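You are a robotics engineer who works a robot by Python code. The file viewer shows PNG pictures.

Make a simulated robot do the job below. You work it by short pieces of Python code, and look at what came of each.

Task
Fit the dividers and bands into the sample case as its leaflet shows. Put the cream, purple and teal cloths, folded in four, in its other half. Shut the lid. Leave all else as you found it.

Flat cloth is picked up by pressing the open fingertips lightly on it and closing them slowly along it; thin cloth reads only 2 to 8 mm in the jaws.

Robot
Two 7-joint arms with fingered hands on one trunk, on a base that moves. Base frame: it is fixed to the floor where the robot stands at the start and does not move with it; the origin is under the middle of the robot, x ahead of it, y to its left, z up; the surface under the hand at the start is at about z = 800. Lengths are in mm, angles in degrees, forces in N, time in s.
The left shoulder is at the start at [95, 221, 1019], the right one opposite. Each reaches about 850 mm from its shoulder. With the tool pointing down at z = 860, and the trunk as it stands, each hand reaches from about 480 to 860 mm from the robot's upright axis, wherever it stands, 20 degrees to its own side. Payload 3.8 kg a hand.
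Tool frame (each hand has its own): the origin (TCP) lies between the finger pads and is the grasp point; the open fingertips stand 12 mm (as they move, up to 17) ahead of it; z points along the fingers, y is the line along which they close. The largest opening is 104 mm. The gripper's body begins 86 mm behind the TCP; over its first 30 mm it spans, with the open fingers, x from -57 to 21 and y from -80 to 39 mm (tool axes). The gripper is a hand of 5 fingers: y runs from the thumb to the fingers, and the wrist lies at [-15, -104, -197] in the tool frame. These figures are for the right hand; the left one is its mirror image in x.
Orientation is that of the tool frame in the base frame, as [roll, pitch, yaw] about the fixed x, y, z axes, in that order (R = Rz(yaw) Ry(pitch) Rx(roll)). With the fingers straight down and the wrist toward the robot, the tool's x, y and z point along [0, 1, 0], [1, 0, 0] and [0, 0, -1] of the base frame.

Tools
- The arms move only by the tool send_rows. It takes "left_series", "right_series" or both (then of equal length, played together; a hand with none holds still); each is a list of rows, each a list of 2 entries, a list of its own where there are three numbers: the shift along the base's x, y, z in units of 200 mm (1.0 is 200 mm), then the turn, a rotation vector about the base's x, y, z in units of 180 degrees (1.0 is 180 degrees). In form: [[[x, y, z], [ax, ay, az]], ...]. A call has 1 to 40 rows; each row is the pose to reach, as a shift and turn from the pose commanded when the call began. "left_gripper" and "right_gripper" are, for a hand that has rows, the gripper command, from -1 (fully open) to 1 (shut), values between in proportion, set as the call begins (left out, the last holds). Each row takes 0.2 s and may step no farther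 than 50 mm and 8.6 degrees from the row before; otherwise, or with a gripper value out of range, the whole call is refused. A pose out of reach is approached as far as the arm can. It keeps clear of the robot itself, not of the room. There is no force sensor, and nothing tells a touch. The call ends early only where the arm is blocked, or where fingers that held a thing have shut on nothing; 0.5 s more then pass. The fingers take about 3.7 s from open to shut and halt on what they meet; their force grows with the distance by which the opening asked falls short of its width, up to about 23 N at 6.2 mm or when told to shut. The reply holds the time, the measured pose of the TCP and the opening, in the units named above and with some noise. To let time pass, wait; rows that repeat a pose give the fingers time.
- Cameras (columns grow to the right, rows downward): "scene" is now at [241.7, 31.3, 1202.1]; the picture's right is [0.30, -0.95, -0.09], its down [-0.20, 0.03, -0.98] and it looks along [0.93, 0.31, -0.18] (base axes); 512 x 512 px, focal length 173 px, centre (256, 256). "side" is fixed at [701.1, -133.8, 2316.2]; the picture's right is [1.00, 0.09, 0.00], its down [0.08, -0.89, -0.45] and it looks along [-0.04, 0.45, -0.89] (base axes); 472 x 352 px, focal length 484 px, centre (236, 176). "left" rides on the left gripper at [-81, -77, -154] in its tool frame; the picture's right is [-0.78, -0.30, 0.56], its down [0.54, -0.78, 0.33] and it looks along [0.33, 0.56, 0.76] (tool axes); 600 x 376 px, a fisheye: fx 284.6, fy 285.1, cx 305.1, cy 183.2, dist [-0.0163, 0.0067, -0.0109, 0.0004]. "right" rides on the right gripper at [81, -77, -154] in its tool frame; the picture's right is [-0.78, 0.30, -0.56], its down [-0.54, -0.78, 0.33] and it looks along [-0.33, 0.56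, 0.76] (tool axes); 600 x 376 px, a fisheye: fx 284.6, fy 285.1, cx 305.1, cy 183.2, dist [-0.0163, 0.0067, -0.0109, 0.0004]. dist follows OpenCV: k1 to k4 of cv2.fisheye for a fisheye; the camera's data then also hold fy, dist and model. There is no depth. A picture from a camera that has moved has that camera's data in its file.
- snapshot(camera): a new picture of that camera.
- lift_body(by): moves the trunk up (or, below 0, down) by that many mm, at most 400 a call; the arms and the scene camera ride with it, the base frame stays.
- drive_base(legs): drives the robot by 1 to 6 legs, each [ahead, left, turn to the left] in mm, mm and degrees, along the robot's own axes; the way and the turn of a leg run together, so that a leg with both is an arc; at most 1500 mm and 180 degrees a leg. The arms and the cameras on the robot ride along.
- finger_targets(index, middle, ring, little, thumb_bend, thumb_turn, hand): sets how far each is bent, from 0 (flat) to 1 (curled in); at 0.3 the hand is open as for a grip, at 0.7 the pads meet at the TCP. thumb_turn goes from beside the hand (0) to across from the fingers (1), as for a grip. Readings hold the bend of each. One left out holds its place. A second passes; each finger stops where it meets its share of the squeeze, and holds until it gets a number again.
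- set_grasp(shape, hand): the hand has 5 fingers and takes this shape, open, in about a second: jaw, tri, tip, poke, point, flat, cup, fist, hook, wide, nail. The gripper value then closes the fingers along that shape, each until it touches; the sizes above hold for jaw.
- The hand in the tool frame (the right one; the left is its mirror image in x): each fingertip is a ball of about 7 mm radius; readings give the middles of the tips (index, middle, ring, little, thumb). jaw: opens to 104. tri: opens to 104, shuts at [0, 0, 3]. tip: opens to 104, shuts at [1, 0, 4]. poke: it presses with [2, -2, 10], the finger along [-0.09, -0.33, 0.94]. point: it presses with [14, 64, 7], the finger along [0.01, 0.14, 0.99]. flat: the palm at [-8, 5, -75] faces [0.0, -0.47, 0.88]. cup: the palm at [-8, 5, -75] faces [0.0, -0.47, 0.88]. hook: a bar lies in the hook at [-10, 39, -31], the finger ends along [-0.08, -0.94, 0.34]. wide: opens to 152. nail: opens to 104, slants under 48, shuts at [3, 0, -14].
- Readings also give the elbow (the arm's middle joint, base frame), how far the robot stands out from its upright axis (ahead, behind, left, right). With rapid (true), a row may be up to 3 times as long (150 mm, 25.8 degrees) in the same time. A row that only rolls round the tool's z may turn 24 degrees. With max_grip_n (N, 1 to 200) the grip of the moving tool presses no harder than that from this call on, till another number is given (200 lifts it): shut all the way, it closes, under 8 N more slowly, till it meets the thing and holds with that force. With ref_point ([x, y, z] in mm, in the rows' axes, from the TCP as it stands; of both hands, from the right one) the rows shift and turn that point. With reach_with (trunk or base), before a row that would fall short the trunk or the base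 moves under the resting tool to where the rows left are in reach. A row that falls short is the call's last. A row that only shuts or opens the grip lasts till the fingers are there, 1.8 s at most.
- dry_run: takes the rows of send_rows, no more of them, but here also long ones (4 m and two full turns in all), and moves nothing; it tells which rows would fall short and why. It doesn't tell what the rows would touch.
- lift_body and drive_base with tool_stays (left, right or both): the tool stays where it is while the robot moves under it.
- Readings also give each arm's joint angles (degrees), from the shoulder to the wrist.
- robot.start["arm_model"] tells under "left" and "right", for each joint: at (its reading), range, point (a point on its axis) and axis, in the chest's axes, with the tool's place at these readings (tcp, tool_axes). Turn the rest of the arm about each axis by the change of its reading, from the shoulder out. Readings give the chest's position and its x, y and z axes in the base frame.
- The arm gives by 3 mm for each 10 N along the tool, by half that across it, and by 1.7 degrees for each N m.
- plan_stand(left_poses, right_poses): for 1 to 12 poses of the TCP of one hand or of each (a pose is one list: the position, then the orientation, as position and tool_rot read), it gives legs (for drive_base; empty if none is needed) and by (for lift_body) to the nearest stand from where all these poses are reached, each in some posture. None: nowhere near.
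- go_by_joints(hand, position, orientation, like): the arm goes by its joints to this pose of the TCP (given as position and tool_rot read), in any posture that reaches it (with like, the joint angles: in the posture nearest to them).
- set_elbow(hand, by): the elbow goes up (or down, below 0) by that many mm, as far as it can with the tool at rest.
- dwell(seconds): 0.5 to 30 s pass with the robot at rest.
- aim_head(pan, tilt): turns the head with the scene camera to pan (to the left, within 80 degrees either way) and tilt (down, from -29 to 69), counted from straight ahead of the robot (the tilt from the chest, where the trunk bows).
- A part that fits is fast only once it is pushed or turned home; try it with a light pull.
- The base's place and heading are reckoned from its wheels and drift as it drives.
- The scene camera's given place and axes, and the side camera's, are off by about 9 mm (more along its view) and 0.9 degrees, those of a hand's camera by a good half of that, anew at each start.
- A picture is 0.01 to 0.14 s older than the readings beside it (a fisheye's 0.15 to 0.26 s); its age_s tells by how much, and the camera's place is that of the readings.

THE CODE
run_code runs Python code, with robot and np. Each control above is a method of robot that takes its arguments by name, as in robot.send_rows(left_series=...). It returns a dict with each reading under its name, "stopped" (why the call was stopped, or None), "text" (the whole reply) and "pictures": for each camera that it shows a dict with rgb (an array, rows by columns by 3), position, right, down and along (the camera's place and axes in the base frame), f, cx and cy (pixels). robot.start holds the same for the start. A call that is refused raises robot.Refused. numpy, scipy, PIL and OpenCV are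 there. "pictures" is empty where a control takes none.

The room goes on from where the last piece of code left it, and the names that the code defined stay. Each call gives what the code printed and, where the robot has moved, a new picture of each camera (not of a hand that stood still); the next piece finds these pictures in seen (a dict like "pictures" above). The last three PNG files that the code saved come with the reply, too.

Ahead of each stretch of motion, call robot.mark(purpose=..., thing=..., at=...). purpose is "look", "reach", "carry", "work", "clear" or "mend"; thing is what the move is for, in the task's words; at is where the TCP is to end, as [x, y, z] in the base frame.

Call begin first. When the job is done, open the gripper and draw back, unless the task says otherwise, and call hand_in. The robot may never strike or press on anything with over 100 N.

Request:
begin()

```text
The code runs in /workdir/runs/start0.
t: 0.0
left_position: [442.5, 432.0, 1134.0]
left_tool_rot: [179.5, 0.0, 90.0]
left_grip_width: 103.6
left_shape: jaw
left_bend: [0.3, 0.3, 0.3, 0.3, 0.3, 0.97]
left_fingertips: [[-6.1, 57.9, 3.7], [10.7, 58.9, 4.7], [27.2, 59.5, 0.1], [43.1, 57.2, -18.9], [-0.3, -59.2, 2.3]]
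left_joint angles: [37.7, 107.4, 21.5, 97.6, 106.9, -91.1, 13.6]
left_elbow: [87.0, 496.1, 1120.0]
right_position: [578.8, -66.8, 1077.6]
right_tool_rot: [180.0, -0.1, 89.6]
right_grip_width: 103.6
right_shape: jaw
right_bend: [0.3, 0.3, 0.3, 0.3, 0.3, 0.97]
right_fingertips: [[6.3, 58.8, 2.9], [-11.0, 58.6, 3.8], [-28.1, 58.7, 0.2], [-43.2, 56.8, -19.1], [-0.1, -59.2, 1.2]]
right_joint angles: [129.1, 30.0, -74.1, 90.8, -103.3, 98.1, -121.6]
right_elbow: [340.0, -343.0, 1124.9]
trunk travel left (down, up): [-114.0, 342.0]
robot x, y, heading: [-2.2, -0.9, -0.4]
stands out: [650.0, 320.0, 560.0, 410.0]
chest position: [57.3, 0.2, 1030.8]
chest axes: [[0.9539, 0.0, -0.3002], [0.0, 1.0, -0.0001], [0.3002, 0.0001, 0.9539]]
head pan, tilt: [18.3, -6.1]
at 0 s; pictures: scene, right, left, side
```

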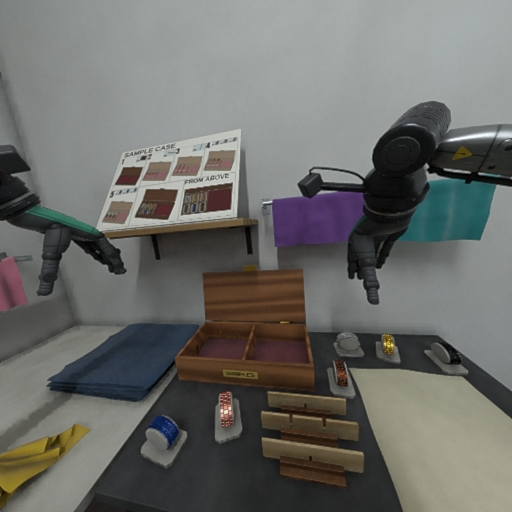

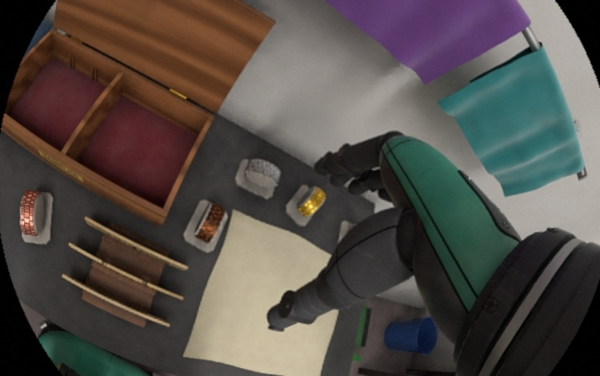

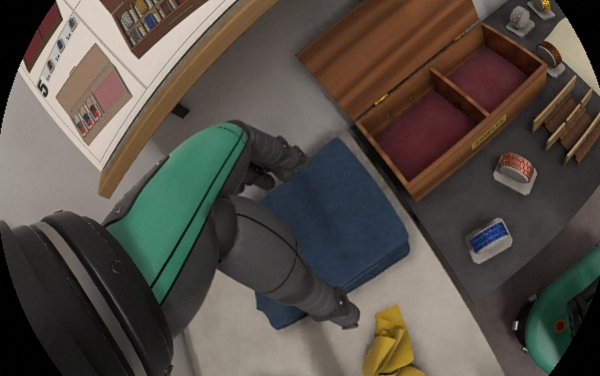

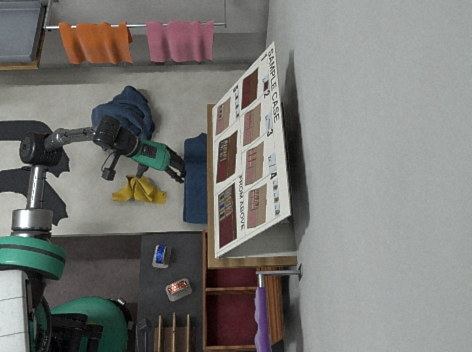

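```python
import numpy as np, cv2, os, time
from PIL import Image
print(os.getcwd())
print(robot.start.keys())
P=robot.start['pictures']
for k,v in P.items():
    print(k,{a:(b if a!='rgb' else b.shape) for a,b in v.items()})
def crop(img,x0,y0,x1,y1,s,name):
    im=Image.fromarray(img[y0:y1,x0:x1]).resize((int((x1-x0)*s),int((y1-y0)*s)),Image.BICUBIC)
    im.save(name)
crop(P['scene']['rgb'],90,115,270,245,6,'a.png')
crop(np.ascontiguousarray(np.rot90(P['side']['rgb'])),30,170,270,270,5,'b.png')
crop(P['scene']['rgb'],120,260,480,512,3.3,'c.png')
print(robot.start['arm_model'])
```

```text
/workdir/runs/start0
dict_keys(['stopped', 'text', 't', 'left_position', 'left_tool_rot', 'left_grip_width', 'left_shape', 'left_bend', 'left_fingertips', 'left_joint angles', 'left_elbow', 'right_position', 'right_tool_rot', 'right_grip_width', 'right_shape', 'right_bend', 'right_fingertips', 'right_joint angles', 'right_elbow', 'trunk travel left (down, up)', 'robot x, y, heading', 'stands out', 'chest position', 'chest axes', 'head pan, tilt', 'pictures', 'arm_model'])
scene {'position': array([ 241.7,   31.3, 1202.1]), 'right': array([ 0.2991, -0.9496, -0.094 ]), 'down': array([-0.2015,  0.0335, -0.9789]), 'along': array([ 0.9327,  0.3118, -0.1813]), 'f': 172.8, 'cx': 256.0, 'cy': 256.0, 'age_s': 0.023, 'rgb': (512, 512, 3)}
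right {'position': array([ 502.6,   15.1, 1232.7]), 'right': array([ 0.2908, -0.7803,  0.5536]), 'down': array([-0.7817, -0.5275, -0.3327]), 'along': array([ 0.5517, -0.336 , -0.7633]), 'f': 284.6, 'cx': 305.1, 'cy': 183.2, 'fy': 285.1, 'dist': array([-0.0163,  0.0067, -0.0109,  0.0004]), 'model': 'fisheye', 'age_s': 0.226, 'rgb': (376, 600, 3)}
left {'position': array([ 363.6,  351.3, 1287.8]), 'right': array([-0.2934, -0.775 , -0.5598]), 'down': array([-0.7734,  0.5366, -0.3375]), 'along': array([ 0.5619,  0.3339, -0.7568]), 'f': 284.6, 'cx': 305.1, 'cy': 183.2, 'fy': 285.1, 'dist': array([-0.0163,  0.0067, -0.0109,  0.0004]), 'model': 'fisheye', 'age_s': 0.188, 'rgb': (376, 600, 3)}
side {'position': array([ 701.1, -133.8, 2316.2]), 'right': array([0.9955, 0.0945, 0.    ]), 'down': array([ 0.0845, -0.8904, -0.4472]), 'along': array([-0.0422,  0.4452, -0.8944]), 'f': 483.6, 'cx': 236.0, 'cy': 176.0, 'age_s': 0.05, 'rgb': (352, 472, 3)}
{'left': {'at': [37.71, 107.42, 21.54, 97.63, 106.91, -91.14, 13.61], 'range': [[-66.0, 170.0], [-23.0, 147.0], [-147.0, 147.0], [2.0, 144.0], [-164.0, 164.0], [-115.0, 115.0], [-172.0, 172.0]], 'point': [[39.6, 152.0, 0.2], [39.6, 221.0, 0.2], [23.6, 304.6, 20.9], [1.5, 496.4, 94.4], [55.0, 499.2, 189.4], [175.7, 446.6, 369.4], [220.7, 446.6, 337.9]], 'axis': [[0.0, -1.0, -0.0001], [0.7909, 0.0, 0.612], [0.1832, -0.9541, -0.2368], [0.8335, 0.2785, -0.4773], [-0.541, 0.2356, -0.8073], [-0.135, -0.9718, -0.1932], [-0.8192, -0.0002, 0.5735]], 'slides': [False, False, False, False, False, False, False], 'tcp': [335.9, 431.7, 214.1], 'tool_axes': [[0.0, 1.0, 0.0004], [0.951, -0.0001, 0.3091], [0.3091, 0.0004, -0.951]]}, 'right': {'at': [129.15, 30.04, -74.12, 90.84, -103.29, 98.14, -121.61], 'range': [[-66.0, 170.0], [-23.0, 147.0], [-147.0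, 147.0], [2.0, 144.0], [-164.0, 164.0], [-115.0, 115.0], [-172.0, 172.0]], 'point': [[39.6, -152.2, 0.2], [39.6, -221.2, 0.2], [98.4, -265.1, 48.1], [241.6, -342.8, 175.1], [281.5, -269.1, 244.8], [324.0, -81.8, 358.2], [368.8, -81.9, 326.2]], 'axis': [[0.0, -1.0, -0.0001], [0.6316, 0.0001, -0.7753], [0.6712, -0.5006, 0.5467], [-0.7136, -0.2369, 0.6592], [0.1907, 0.8398, 0.5083], [-0.492, 0.5298, -0.6908], [0.8139, -0.0018, -0.581]], 'slides': [False, False, False, False, False, False, False], 'tcp': [483.0, -66.9, 201.5], 'tool_axes': [[0.0054, 1.0, 0.0044], [0.9538, -0.0064, 0.3003], [0.3003, 0.0026, -0.9538]]}}
at 0 s; pictures: a.png, b.png, c.png
```

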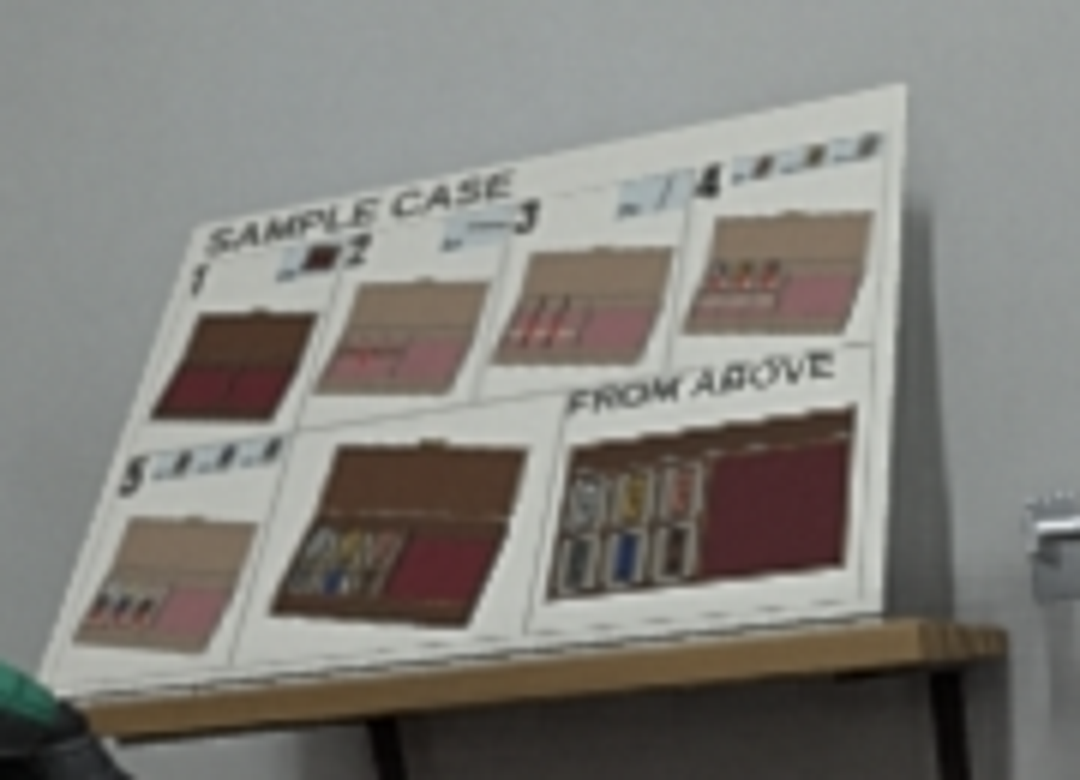

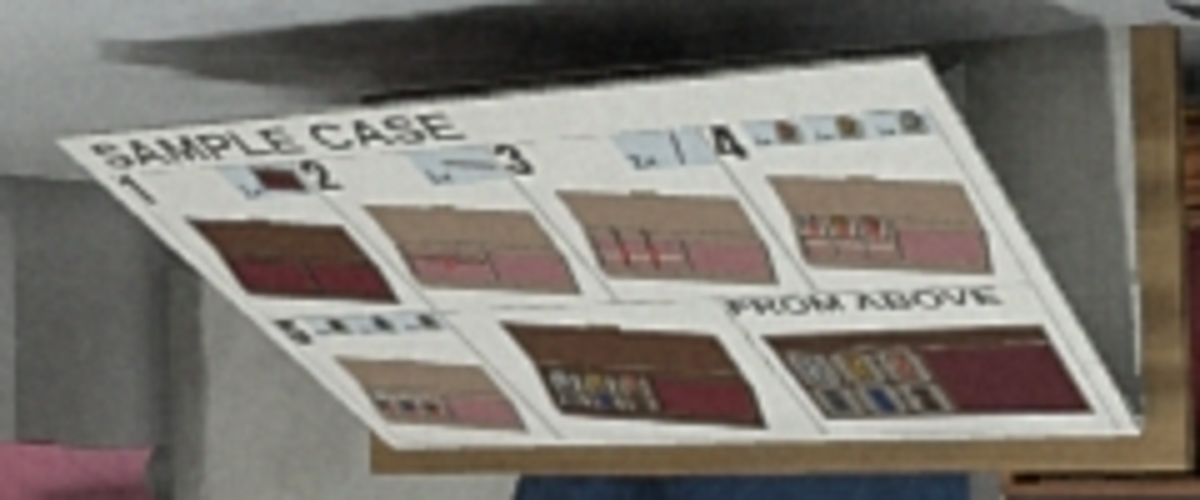

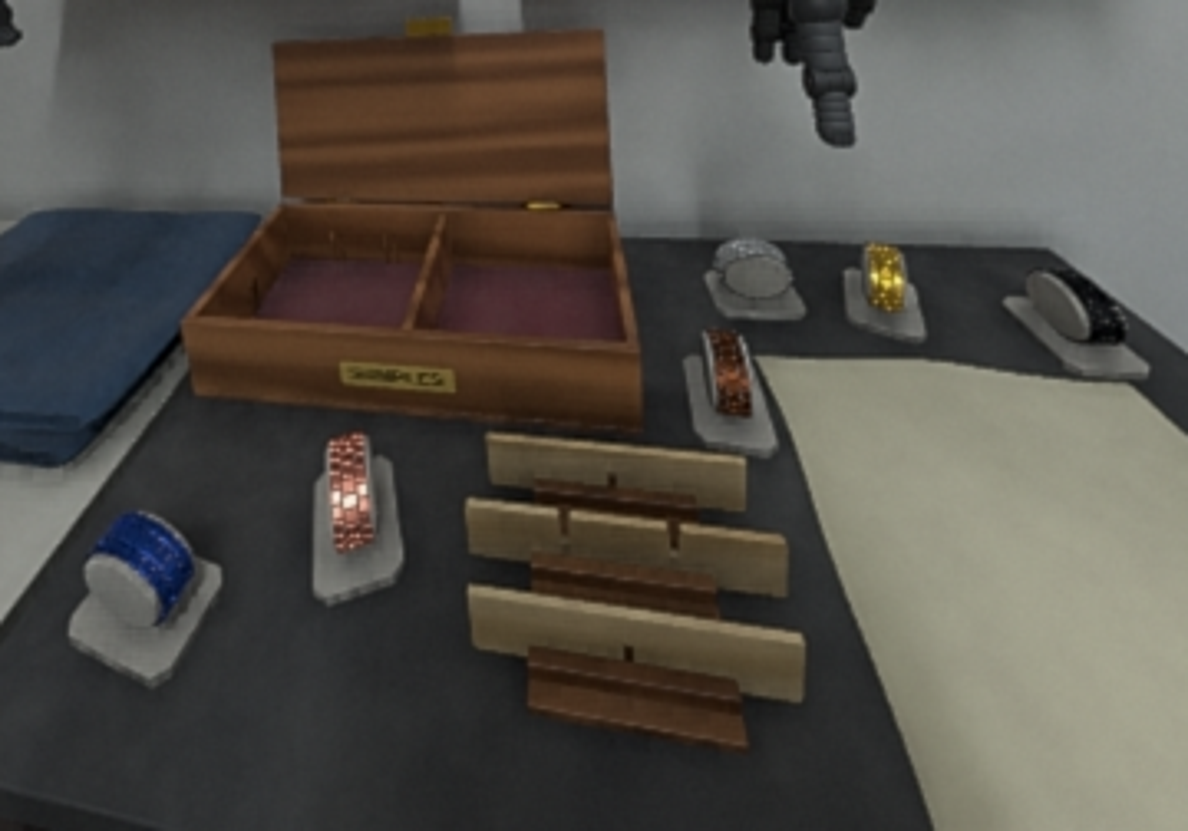

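```python
from scipy.spatial.transform import Rotation as Rot
def camR(c): return np.array([c['right'],c['down'],c['along']]).T
def ray(c,u,v):
    x=(u-c['cx'])/c['f']; y=(v-c['cy'])/c.get('fy',c['f'])
    if c.get('model')=='fisheye':
        td=np.hypot(x,y); k=c['dist']; t=td
        for _ in range(20):
            t2=t*t; f=t*(1+k[0]*t2+k[1]*t2**2+k[2]*t2**3+k[3]*t2**4)-td
            df=1+3*k[0]*t2+5*k[1]*t2**2+7*k[2]*t2**3+9*k[3]*t2**4
            t-=f/df
        s=np.sin(t)/max(td,1e-9); d=np.array([x*s,y*s,np.cos(t)])
    else:
        d=np.array([x,y,1.]); d/=np.linalg.norm(d)
    return camR(c)@d
def proj(c,p):
    p=np.asarray(p,float); q=(p-c['position'])@camR(c)
    if c.get('model')=='fisheye':
        r=np.hypot(q[...,0],q[...,1]); t=np.arctan2(r,q[...,2]); k=c['dist']; t2=t*t
        td=t*(1+k[0]*t2+k[1]*t2**2+k[2]*t2**3+k[3]*t2**4); s=td/np.maximum(r,1e-9)
        return np.stack([c['cx']+c['f']*q[...,0]*s,c['cy']+c['fy']*q[...,1]*s],-1)
    return np.stack([c['cx']+c['f']*q[...,0]/q[...,2],c['cy']+c['f']*q[...,1]/q[...,2]],-1)
def onz(c,u,v,z):
    d=ray(c,u,v); return c['position']+d*(z-c['position'][2])/d[2]
def onplane(c,u,v,p0,n):
    d=ray(c,u,v); n=np.asarray(n,float); return c['position']+d*((np.asarray(p0)-c['position'])@n)/(d@n)
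def tri(obs):
    A=np.zeros((3,3)); b=np.zeros(3)
    for c,u,v in obs:
        d=ray(c,u,v); M=np.eye(3)-np.outer(d,d); A+=M; b+=M@c['position']
    p=np.linalg.solve(A,b)
    return p,[np.round(proj(c,p)-[u,v],1) for c,u,v in obs]
def snap(cam,n=1):
    ims=[]
    for i in range(n):
        r=robot.snapshot(camera=cam); c=dict(r['pictures'][cam]); ims.append(c['rgb'].astype(float))
    c['rgb']=np.clip(np.mean(ims,0)+.5,0,255).astype(np.uint8)
    return c
def zoom(c,x0,y0,x1,y1,s,name,pts=None,gamma=1.0,grid=10):
    img=c['rgb'] if isinstance(c,dict) else c
    sub=img[y0:y1,x0:x1].astype(float)/255
    sub=(sub**gamma*255).astype(np.uint8)
    im=cv2.resize(sub,None,fx=s,fy=s,interpolation=cv2.INTER_CUBIC)
    if grid:
        for x in range((x0//grid+1)*grid,x1,grid):
            X=int((x-x0+.5)*s); cv2.line(im,(X,0),(X,6),(255,255,0),1)
            if x%(2*grid)==0: cv2.putText(im,str(x),(X-12,18),0,0.4,(255,255,0),1)
        for y in range((y0//grid+1)*grid,y1,grid):
            Y=int((y-y0+.5)*s); cv2.line(im,(0,Y),(6,Y),(255,255,0),1)
            if y%(2*grid)==0: cv2.putText(im,str(y),(8,Y+4),0,0.4,(255,255,0),1)
    if pts is not None:
        for u,v in np.atleast_2d(pts):
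            cv2.circle(im,(int((u-x0+.5)*s),int((v-y0+.5)*s)),3,(0,255,0),1)
    Image.fromarray(im).save(name)
def ortho(c,x0,x1,y0,y1,z,s,name=None,gamma=1.0,step=20):
    # picture: up = +x, left = +y
    xs=x1-(np.arange(int((x1-x0)*s))+.5)/s; ys=y1-(np.arange(int((y1-y0)*s))+.5)/s
    X,Y=np.meshgrid(xs,ys,indexing='ij'); Pp=np.stack([X,Y,np.full_like(X,z)],-1)
    uv=proj(c,Pp).astype(np.float32)
    im=cv2.remap(c['rgb'],uv[...,0],uv[...,1],cv2.INTER_CUBIC)
    im=((im/255.)**gamma*255).astype(np.uint8)
    raw=im.copy()
    for x in range(int(np.ceil(x0/step))*step,int(x1),step):
        V=int((x1-x)*s); cv2.line(im,(0,V),(8,V),(255,255,0),1); cv2.putText(im,str(x),(10,V+4),0,0.4,(255,255,0),1)
        for y in range(int(np.ceil(y0/step))*step,int(y1),step):
            U=int((y1-y)*s); cv2.circle(im,(U,V),1,(0,255,255),-1)
    for y in range(int(np.ceil(y0/step))*step,int(y1),step):
        U=int((y1-y)*s); cv2.line(im,(U,0),(U,8),(255,255,0),1); cv2.putText(im,str(y),(U-12,20),0,0.4,(255,255,0),1)
    if name: Image.fromarray(im).save(name)
    return im
S0=snap('scene',8); R0=snap('right',8); L0=snap('left',8); D0=snap('side',8)
zoom(R0,0,0,380,376,3.2,'a.png',gamma=0.8)
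zoom(L0,290,0,600,310,3.8,'b.png',gamma=0.8)
zoom(L0,0,0,220,170,5,'c.png')
print(robot.snapshot(camera='side')['text'])
```

```text
taken
at 0 s; pictures: a.png, b.png, c.png
```

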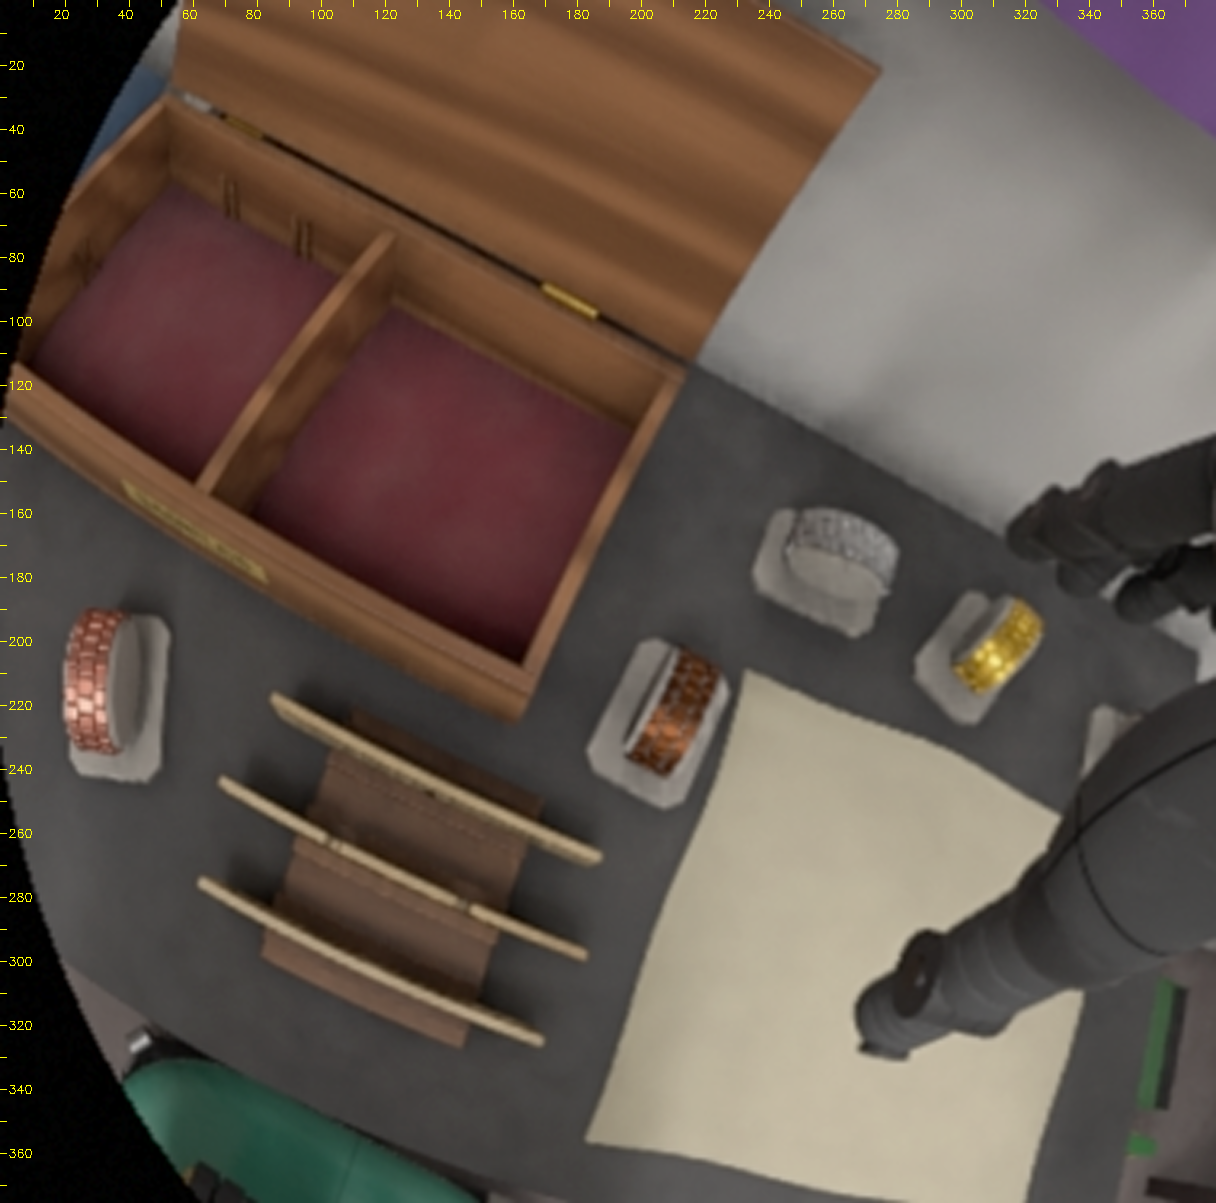

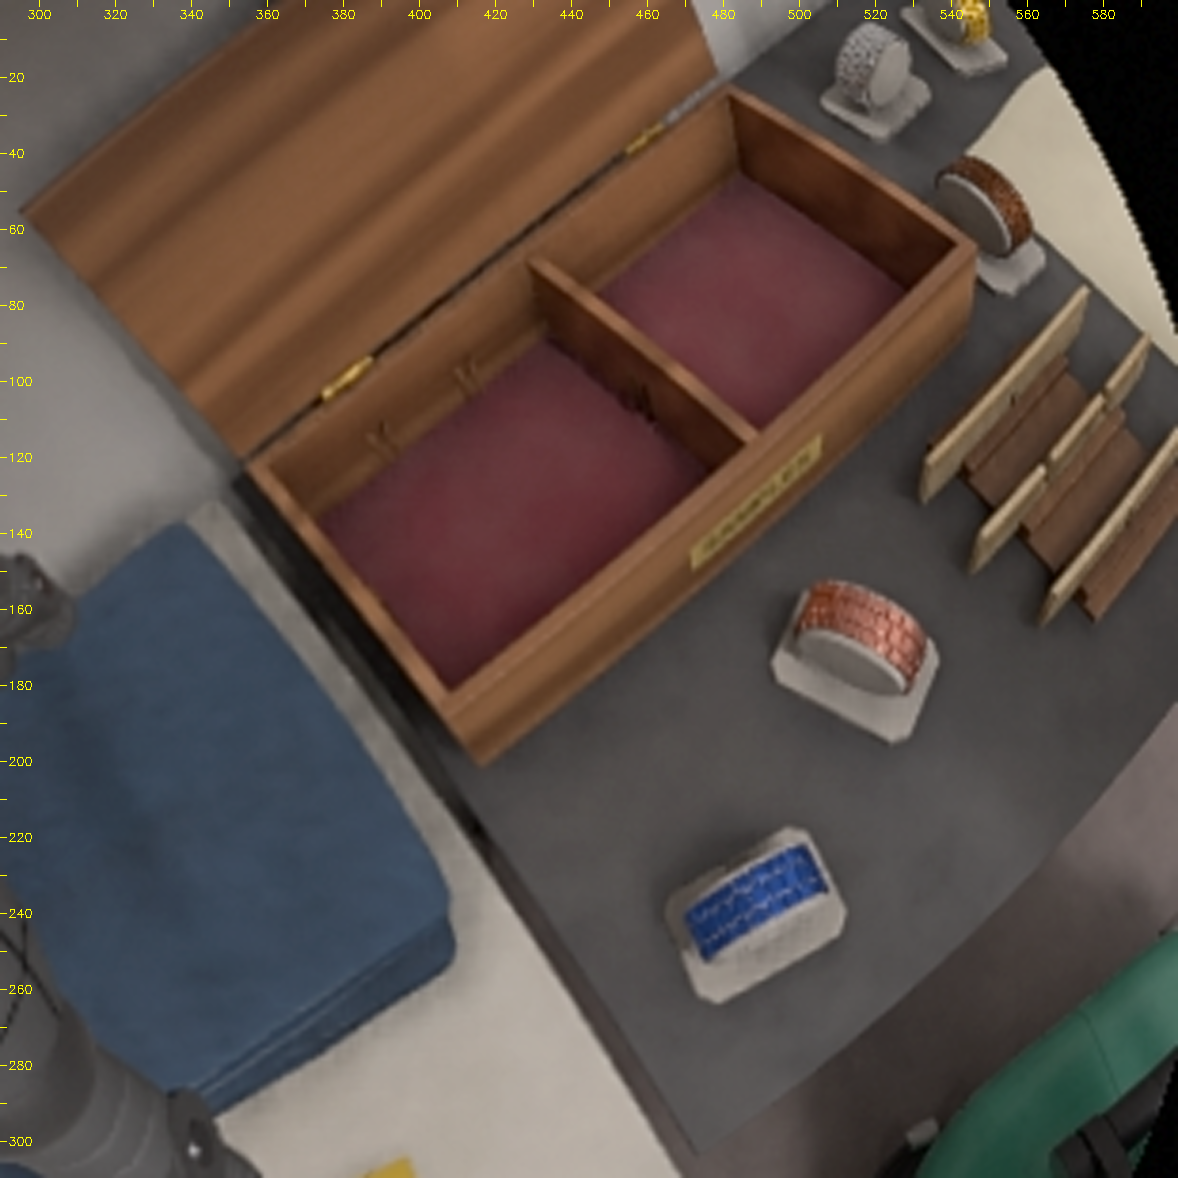

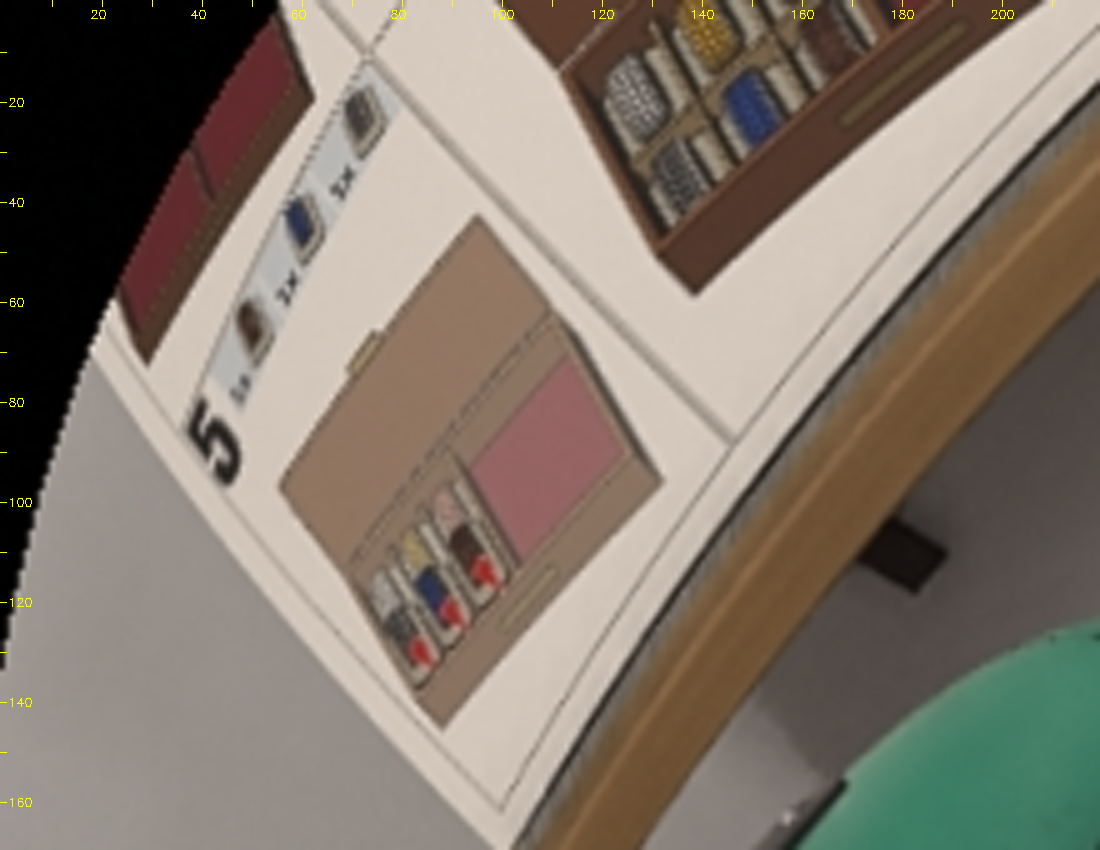

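```python
for nm,o in dict(
 FRin=[(R0,163,207.5),(L0,541,63.5)],
 BRin=[(R0,208,117),(L0,482,25.5)],
 FRbot=[(R0,162,225),(L0,545,85)],
 divback=[(R0,121.5,72),(L0,430,68)],
 divfront=[(R0,63.5,152),(L0,488,114)],
 hingeR=[(R0,177.5,93.5),(L0,459,36)],
 hingeL=[(R0,75.5,39),(L0,380.5,99)],
 d1L=[(R0,85.5,217),(L0,533.5,121)],
 d1R=[(R0,187,267),(L0,575.5,75.5)],
 d2L=[(R0,68.5,243),(L0,546,140.5)],
 d2R=[(R0,182.5,298),(L0,591,87.5)],
 d3L=[(R0,62,275),(L0,565,156)],
 floorBRl=[(R0,123,97),(L0,434,87)],
 ).items():
    p,e=tri(o); print(nm,np.round(p,1),e)
ortho(R0,380,900,-500,300,800,1.5,'a.png',gamma=0.8,step=50)
ortho(L0,380,900,-200,600,800,1.5,'b.png',gamma=0.8,step=50)
ortho(S0,380,900,-500,500,800,1.3,'c.png',gamma=0.8,step=50)
```

```text
FRin [601.6  27.5 869.3] [array([-1.1,  4.8]), array([-2.7, -2.1])]
BRin [754.   45.  872.9] [array([-2.1,  4.6]), array([-2.7, -2.6])]
FRbot [594.1  17.7 807.1] [array([-1.1,  5.2]), array([-3. , -2.4])]
divback [738.5 206.3 868.4] [array([-1.5,  3.4]), array([-2.1, -2.1])]
divfront [585.6 188.7 867.3] [array([-1.2,  4.1]), array([-2.5, -2.2])]
hingeR [759.7 106.8 874.9] [array([-1.5,  3.3]), array([-1.9, -1.9])]
hingeL [739.  325.5 873.2] [array([-1. ,  2.2]), array([-1.5, -1.5])]
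d1L [538.1 117.  837.7] [array([-0.9,  4.5]), array([-2.7, -2.1])]
d1R [553.8 -40.1 836.8] [array([-0.6,  5.3]), array([-2.9, -2.1])]
d2L [496.1 121.6 834.4] [array([-0.5,  3.5]), array([-2.1, -1.6])]
d2R [513.8 -52.4 832.4] [array([-0.2,  4. ]), array([-2.2, -1.5])]
d3L [453.9 110.  833.8] [array([-0.3,  3.5]), array([-2.1, -1.5])]
floorBRl [751.  206.7 791.5] [array([-0.7,  1.7]), array([-1.1, -1. ])]
at 0 s; pictures: a.png, b.png, c.png
```

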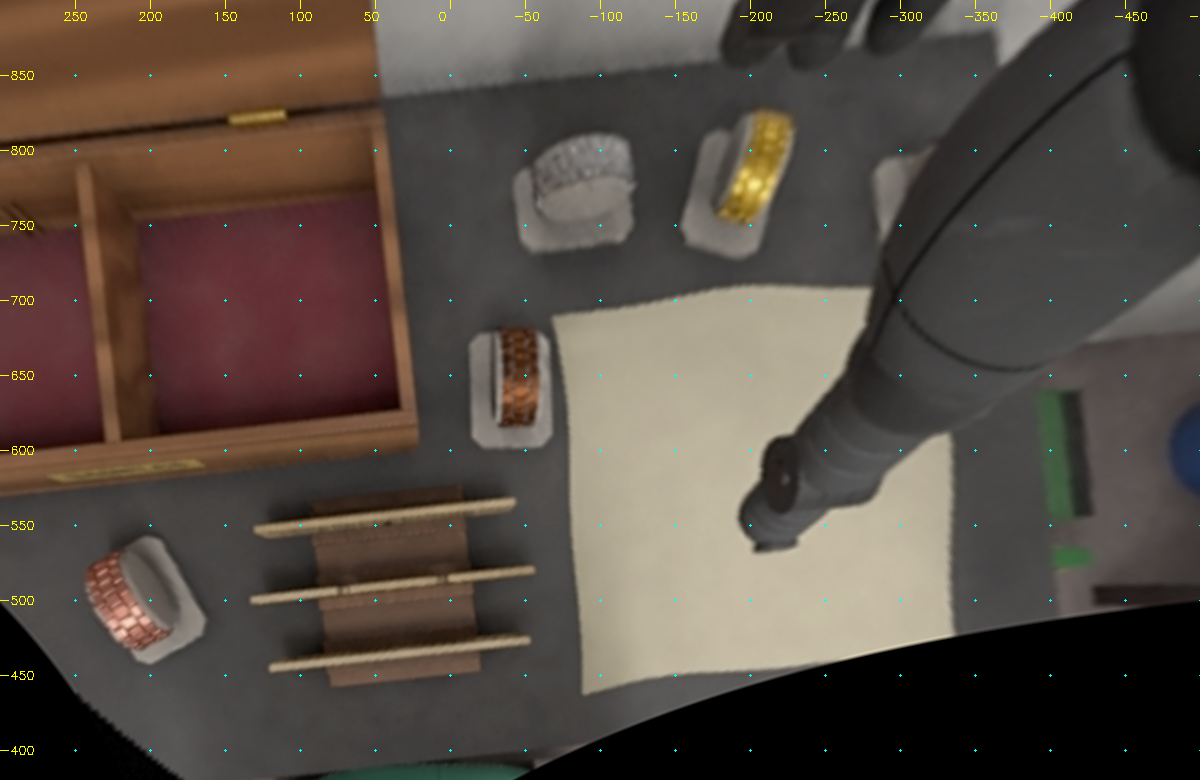

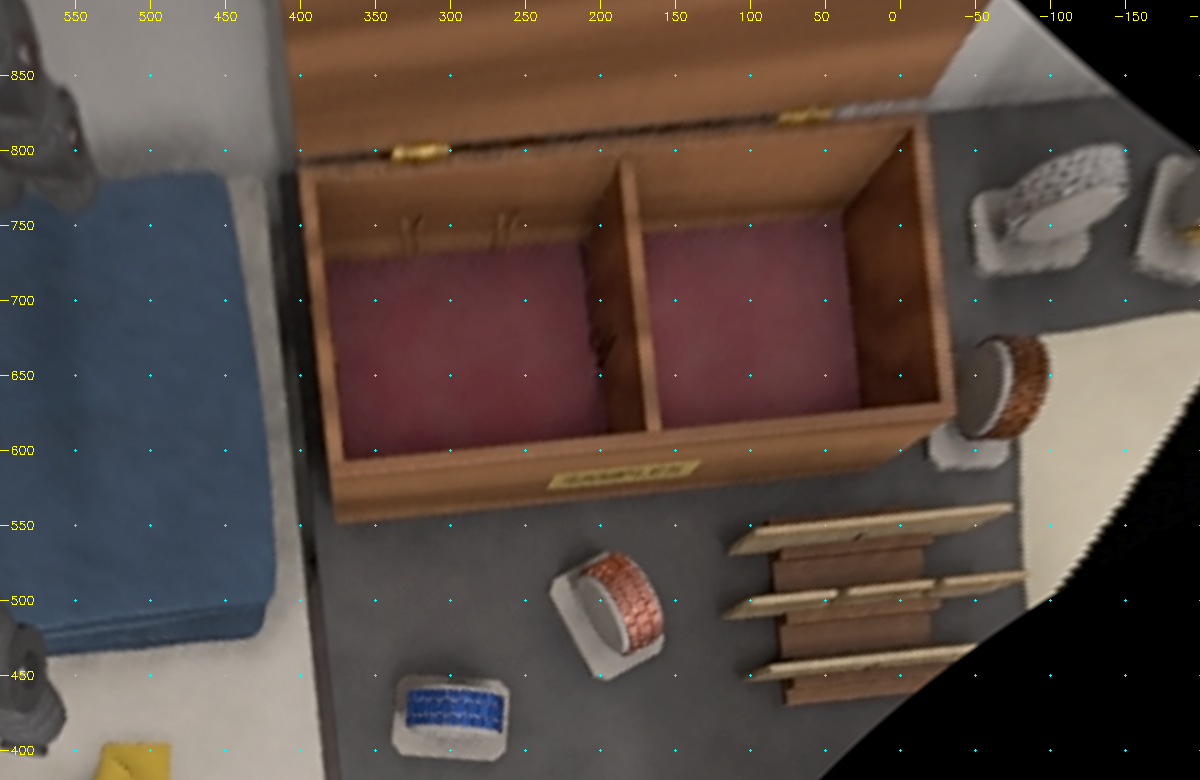

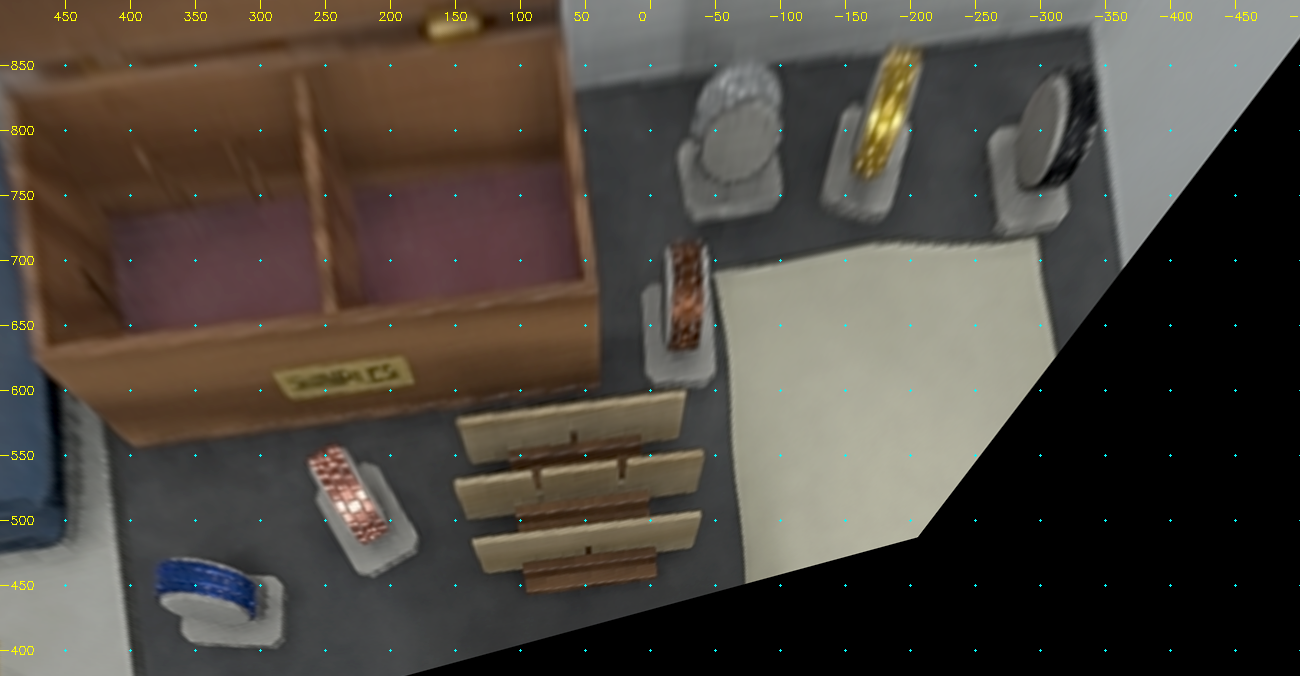

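```python
robot.mark(purpose='look',thing='cloths and table',at=[579,-67,1078])
r=robot.aim_head(pan=-8,tilt=10)
print(r['text'])
S1=snap('scene',8)
print({k:v for k,v in S1.items() if k!='rgb'})
zoom(S1,0,0,512,512,2.4,'a.png',gamma=0.8,grid=20)
zoom(R0,300,0,600,376,3.2,'b.png',gamma=0.8)
zoom(D0,0,0,472,352,2.6,'c.png',gamma=0.8,grid=20)
```

```text
t: 1.3
left_position: [442.5, 432.0, 1134.0]
left_tool_rot: [179.5, 0.0, 90.0]
left_grip_width: 103.6
left_shape: jaw
left_bend: [0.3, 0.3, 0.3, 0.3, 0.3, 0.97]
left_fingertips: [[-6.1, 57.9, 3.7], [10.7, 58.9, 4.7], [27.2, 59.5, 0.1], [43.1, 57.2, -18.9], [-0.3, -59.2, 2.3]]
left_joint angles: [37.7, 107.4, 21.5, 97.6, 106.9, -91.1, 13.6]
left_elbow: [87.0, 496.1, 1120.0]
right_position: [578.8, -66.8, 1077.6]
right_tool_rot: [180.0, -0.1, 89.6]
right_grip_width: 103.6
right_shape: jaw
right_bend: [0.3, 0.3, 0.3, 0.3, 0.3, 0.97]
right_fingertips: [[6.3, 58.8, 2.9], [-11.0, 58.6, 3.8], [-28.1, 58.7, 0.2], [-43.2, 56.8, -19.1], [-0.1, -59.2, 1.2]]
right_joint angles: [129.1, 30.0, -74.1, 90.8, -103.3, 98.1, -121.6]
right_elbow: [340.0, -343.0, 1124.9]
trunk travel left (down, up): [-114.0, 342.0]
robot x, y, heading: [-2.2, -0.9, -0.4]
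stands out: [650.0, 320.0, 560.0, 410.0]
chest position: [57.3, 0.2, 1030.8]
chest axes: [[0.9539, 0.0, -0.3001], [0.0, 1.0, -0.0001], [0.3001, 0.0001, 0.9539]]
head pan, tilt: [-8.1, 10.0]
{'position': array([ 242.5,  -14.7, 1171.4]), 'right': array([-0.1338, -0.9901,  0.0422]), 'down': array([-0.46  ,  0.0243, -0.8876]), 'along': array([ 0.8778, -0.1381, -0.4587]), 'f': 172.8, 'cx': 256.0, 'cy': 256.0, 'age_s': 0.032}
at 1 s; pictures: scene, side, a.png, b.png, c.png
```

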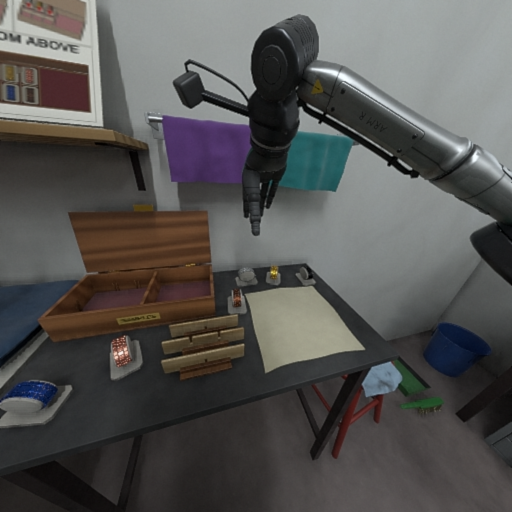

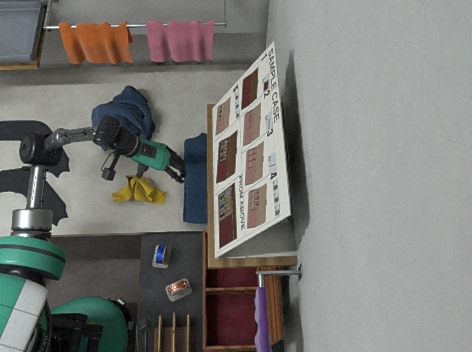

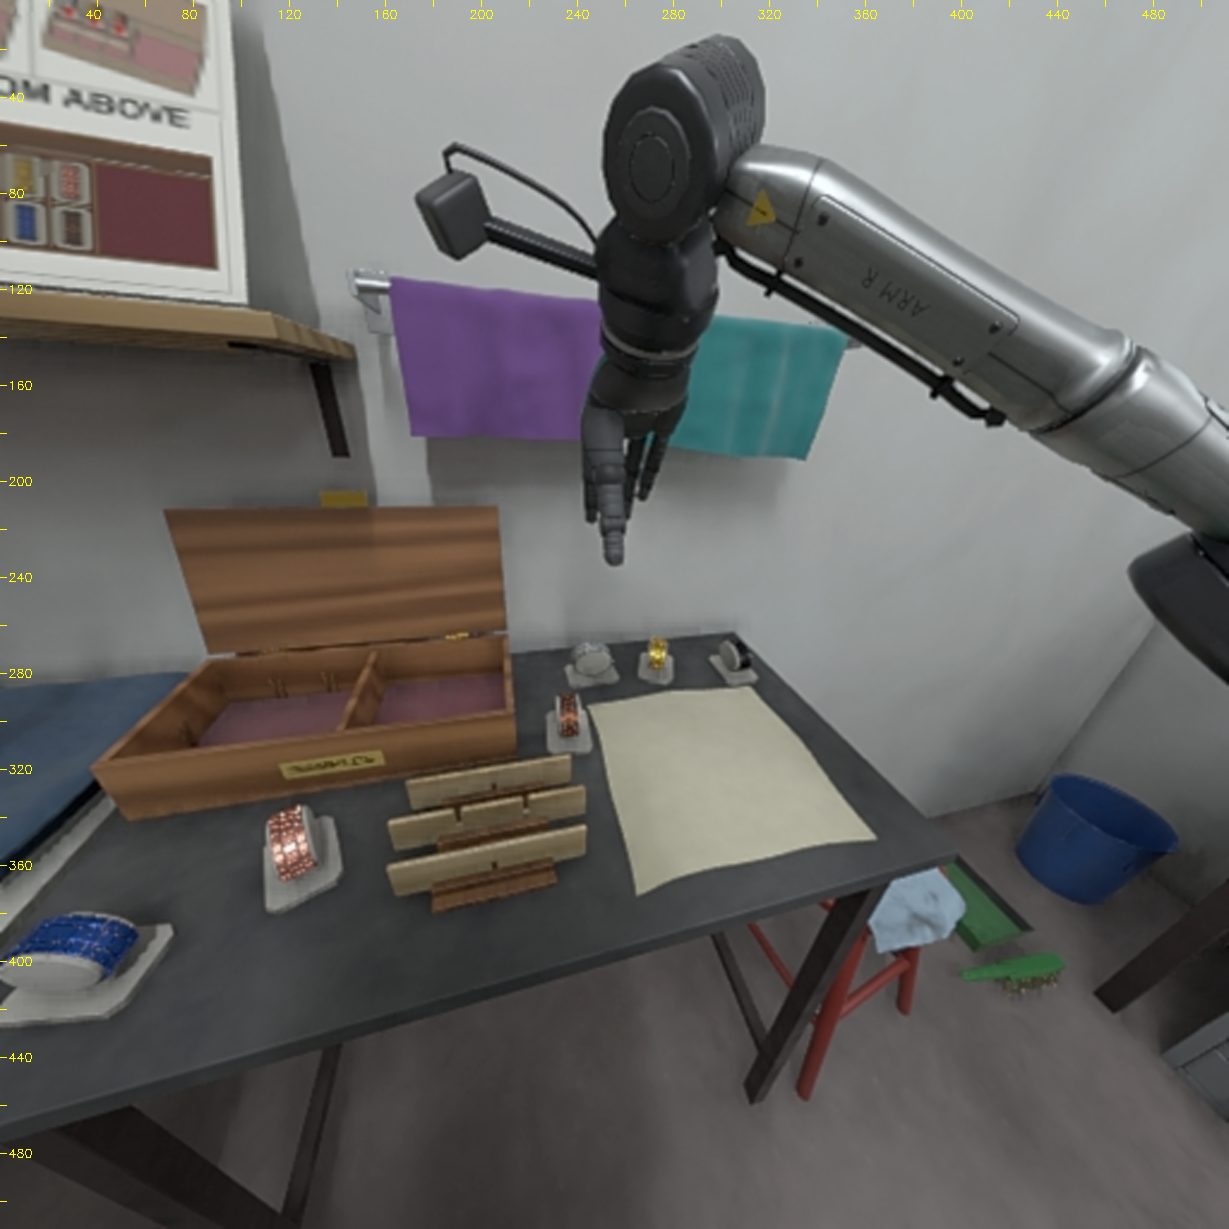

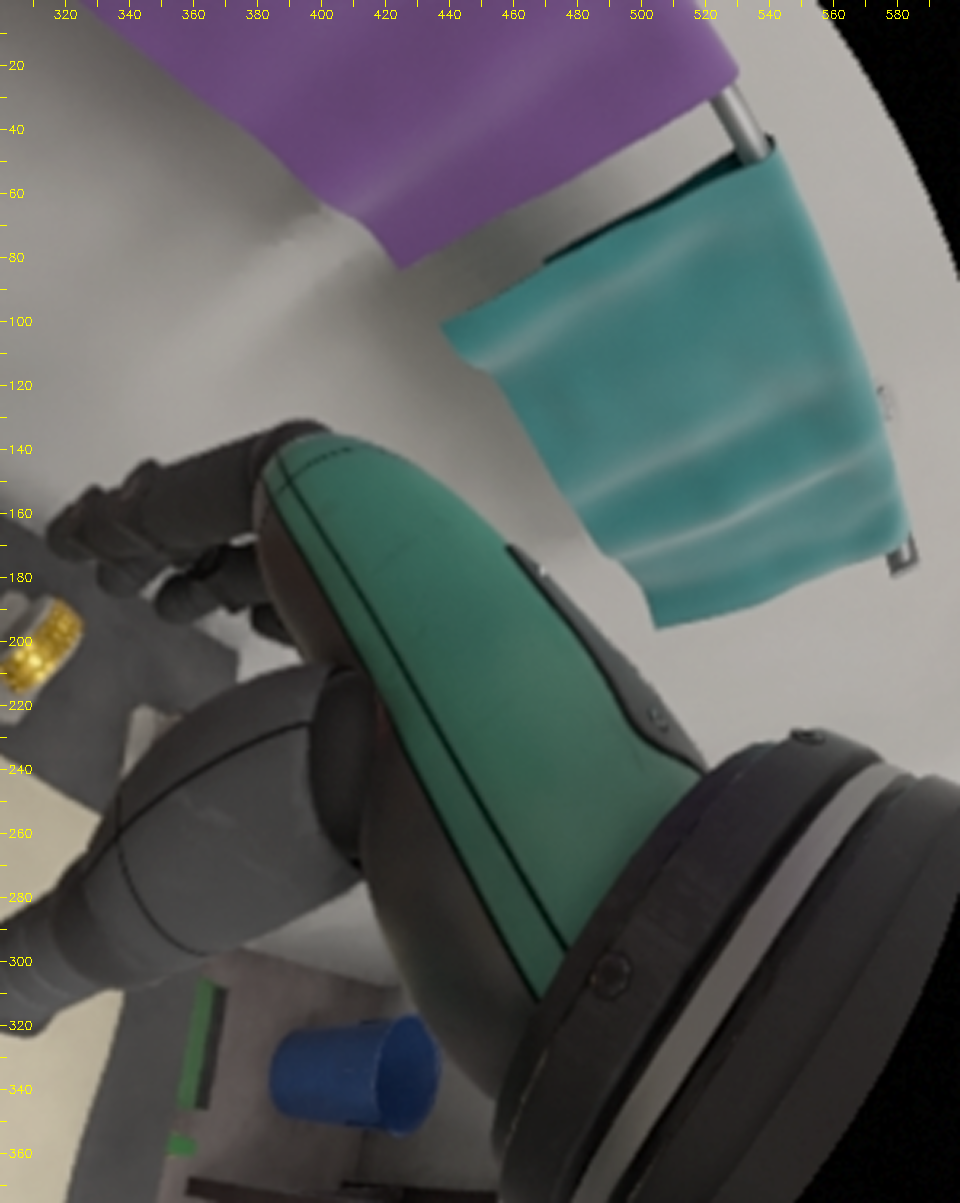

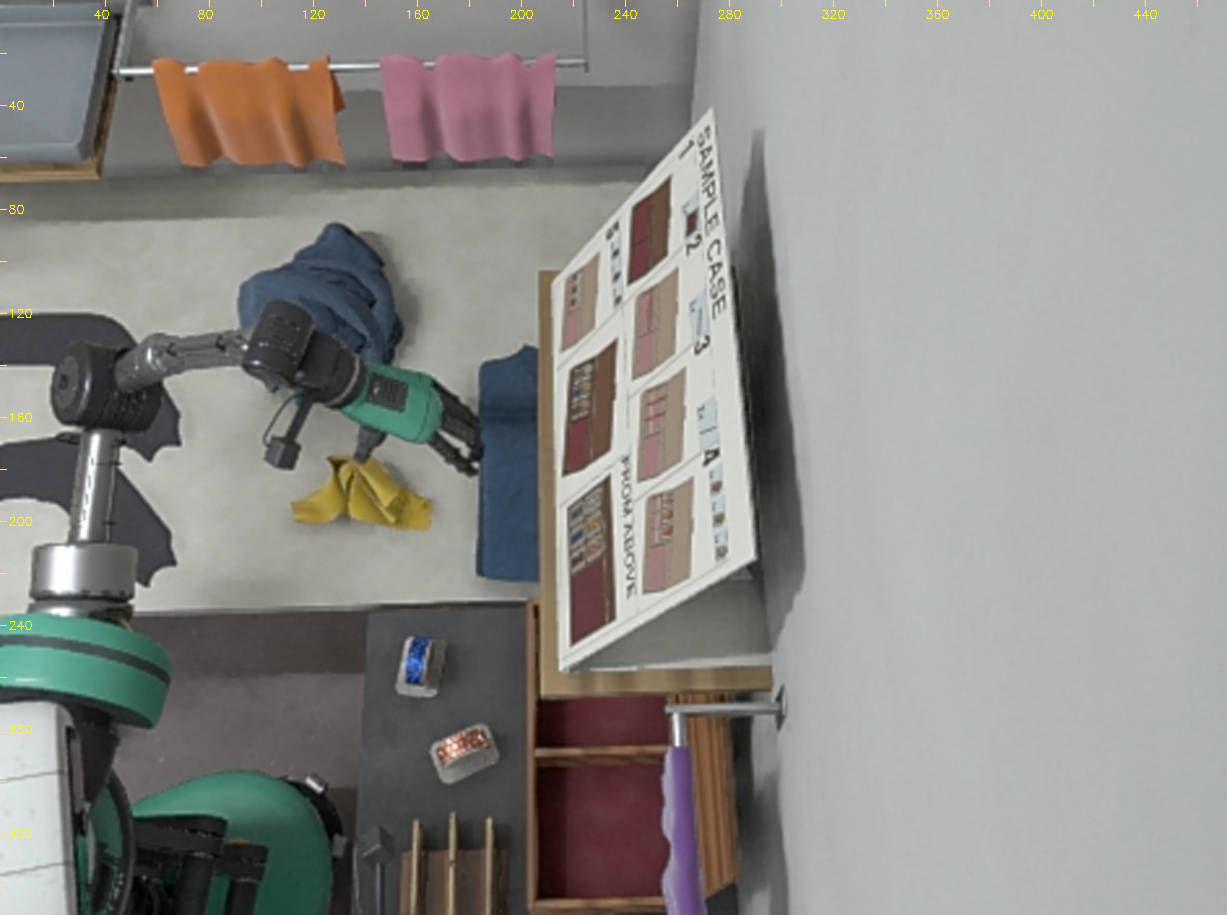

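```python
zoom(S0,170,255,370,500,5.5,'a.png',gamma=0.7)
zoom(S1,30,195,260,390,5.5,'b.png',gamma=0.7)
zoom(D0,130,220,310,352,7,'c.png',gamma=0.7)
```

```text
at 1 s; pictures: a.png, b.png, c.png
```

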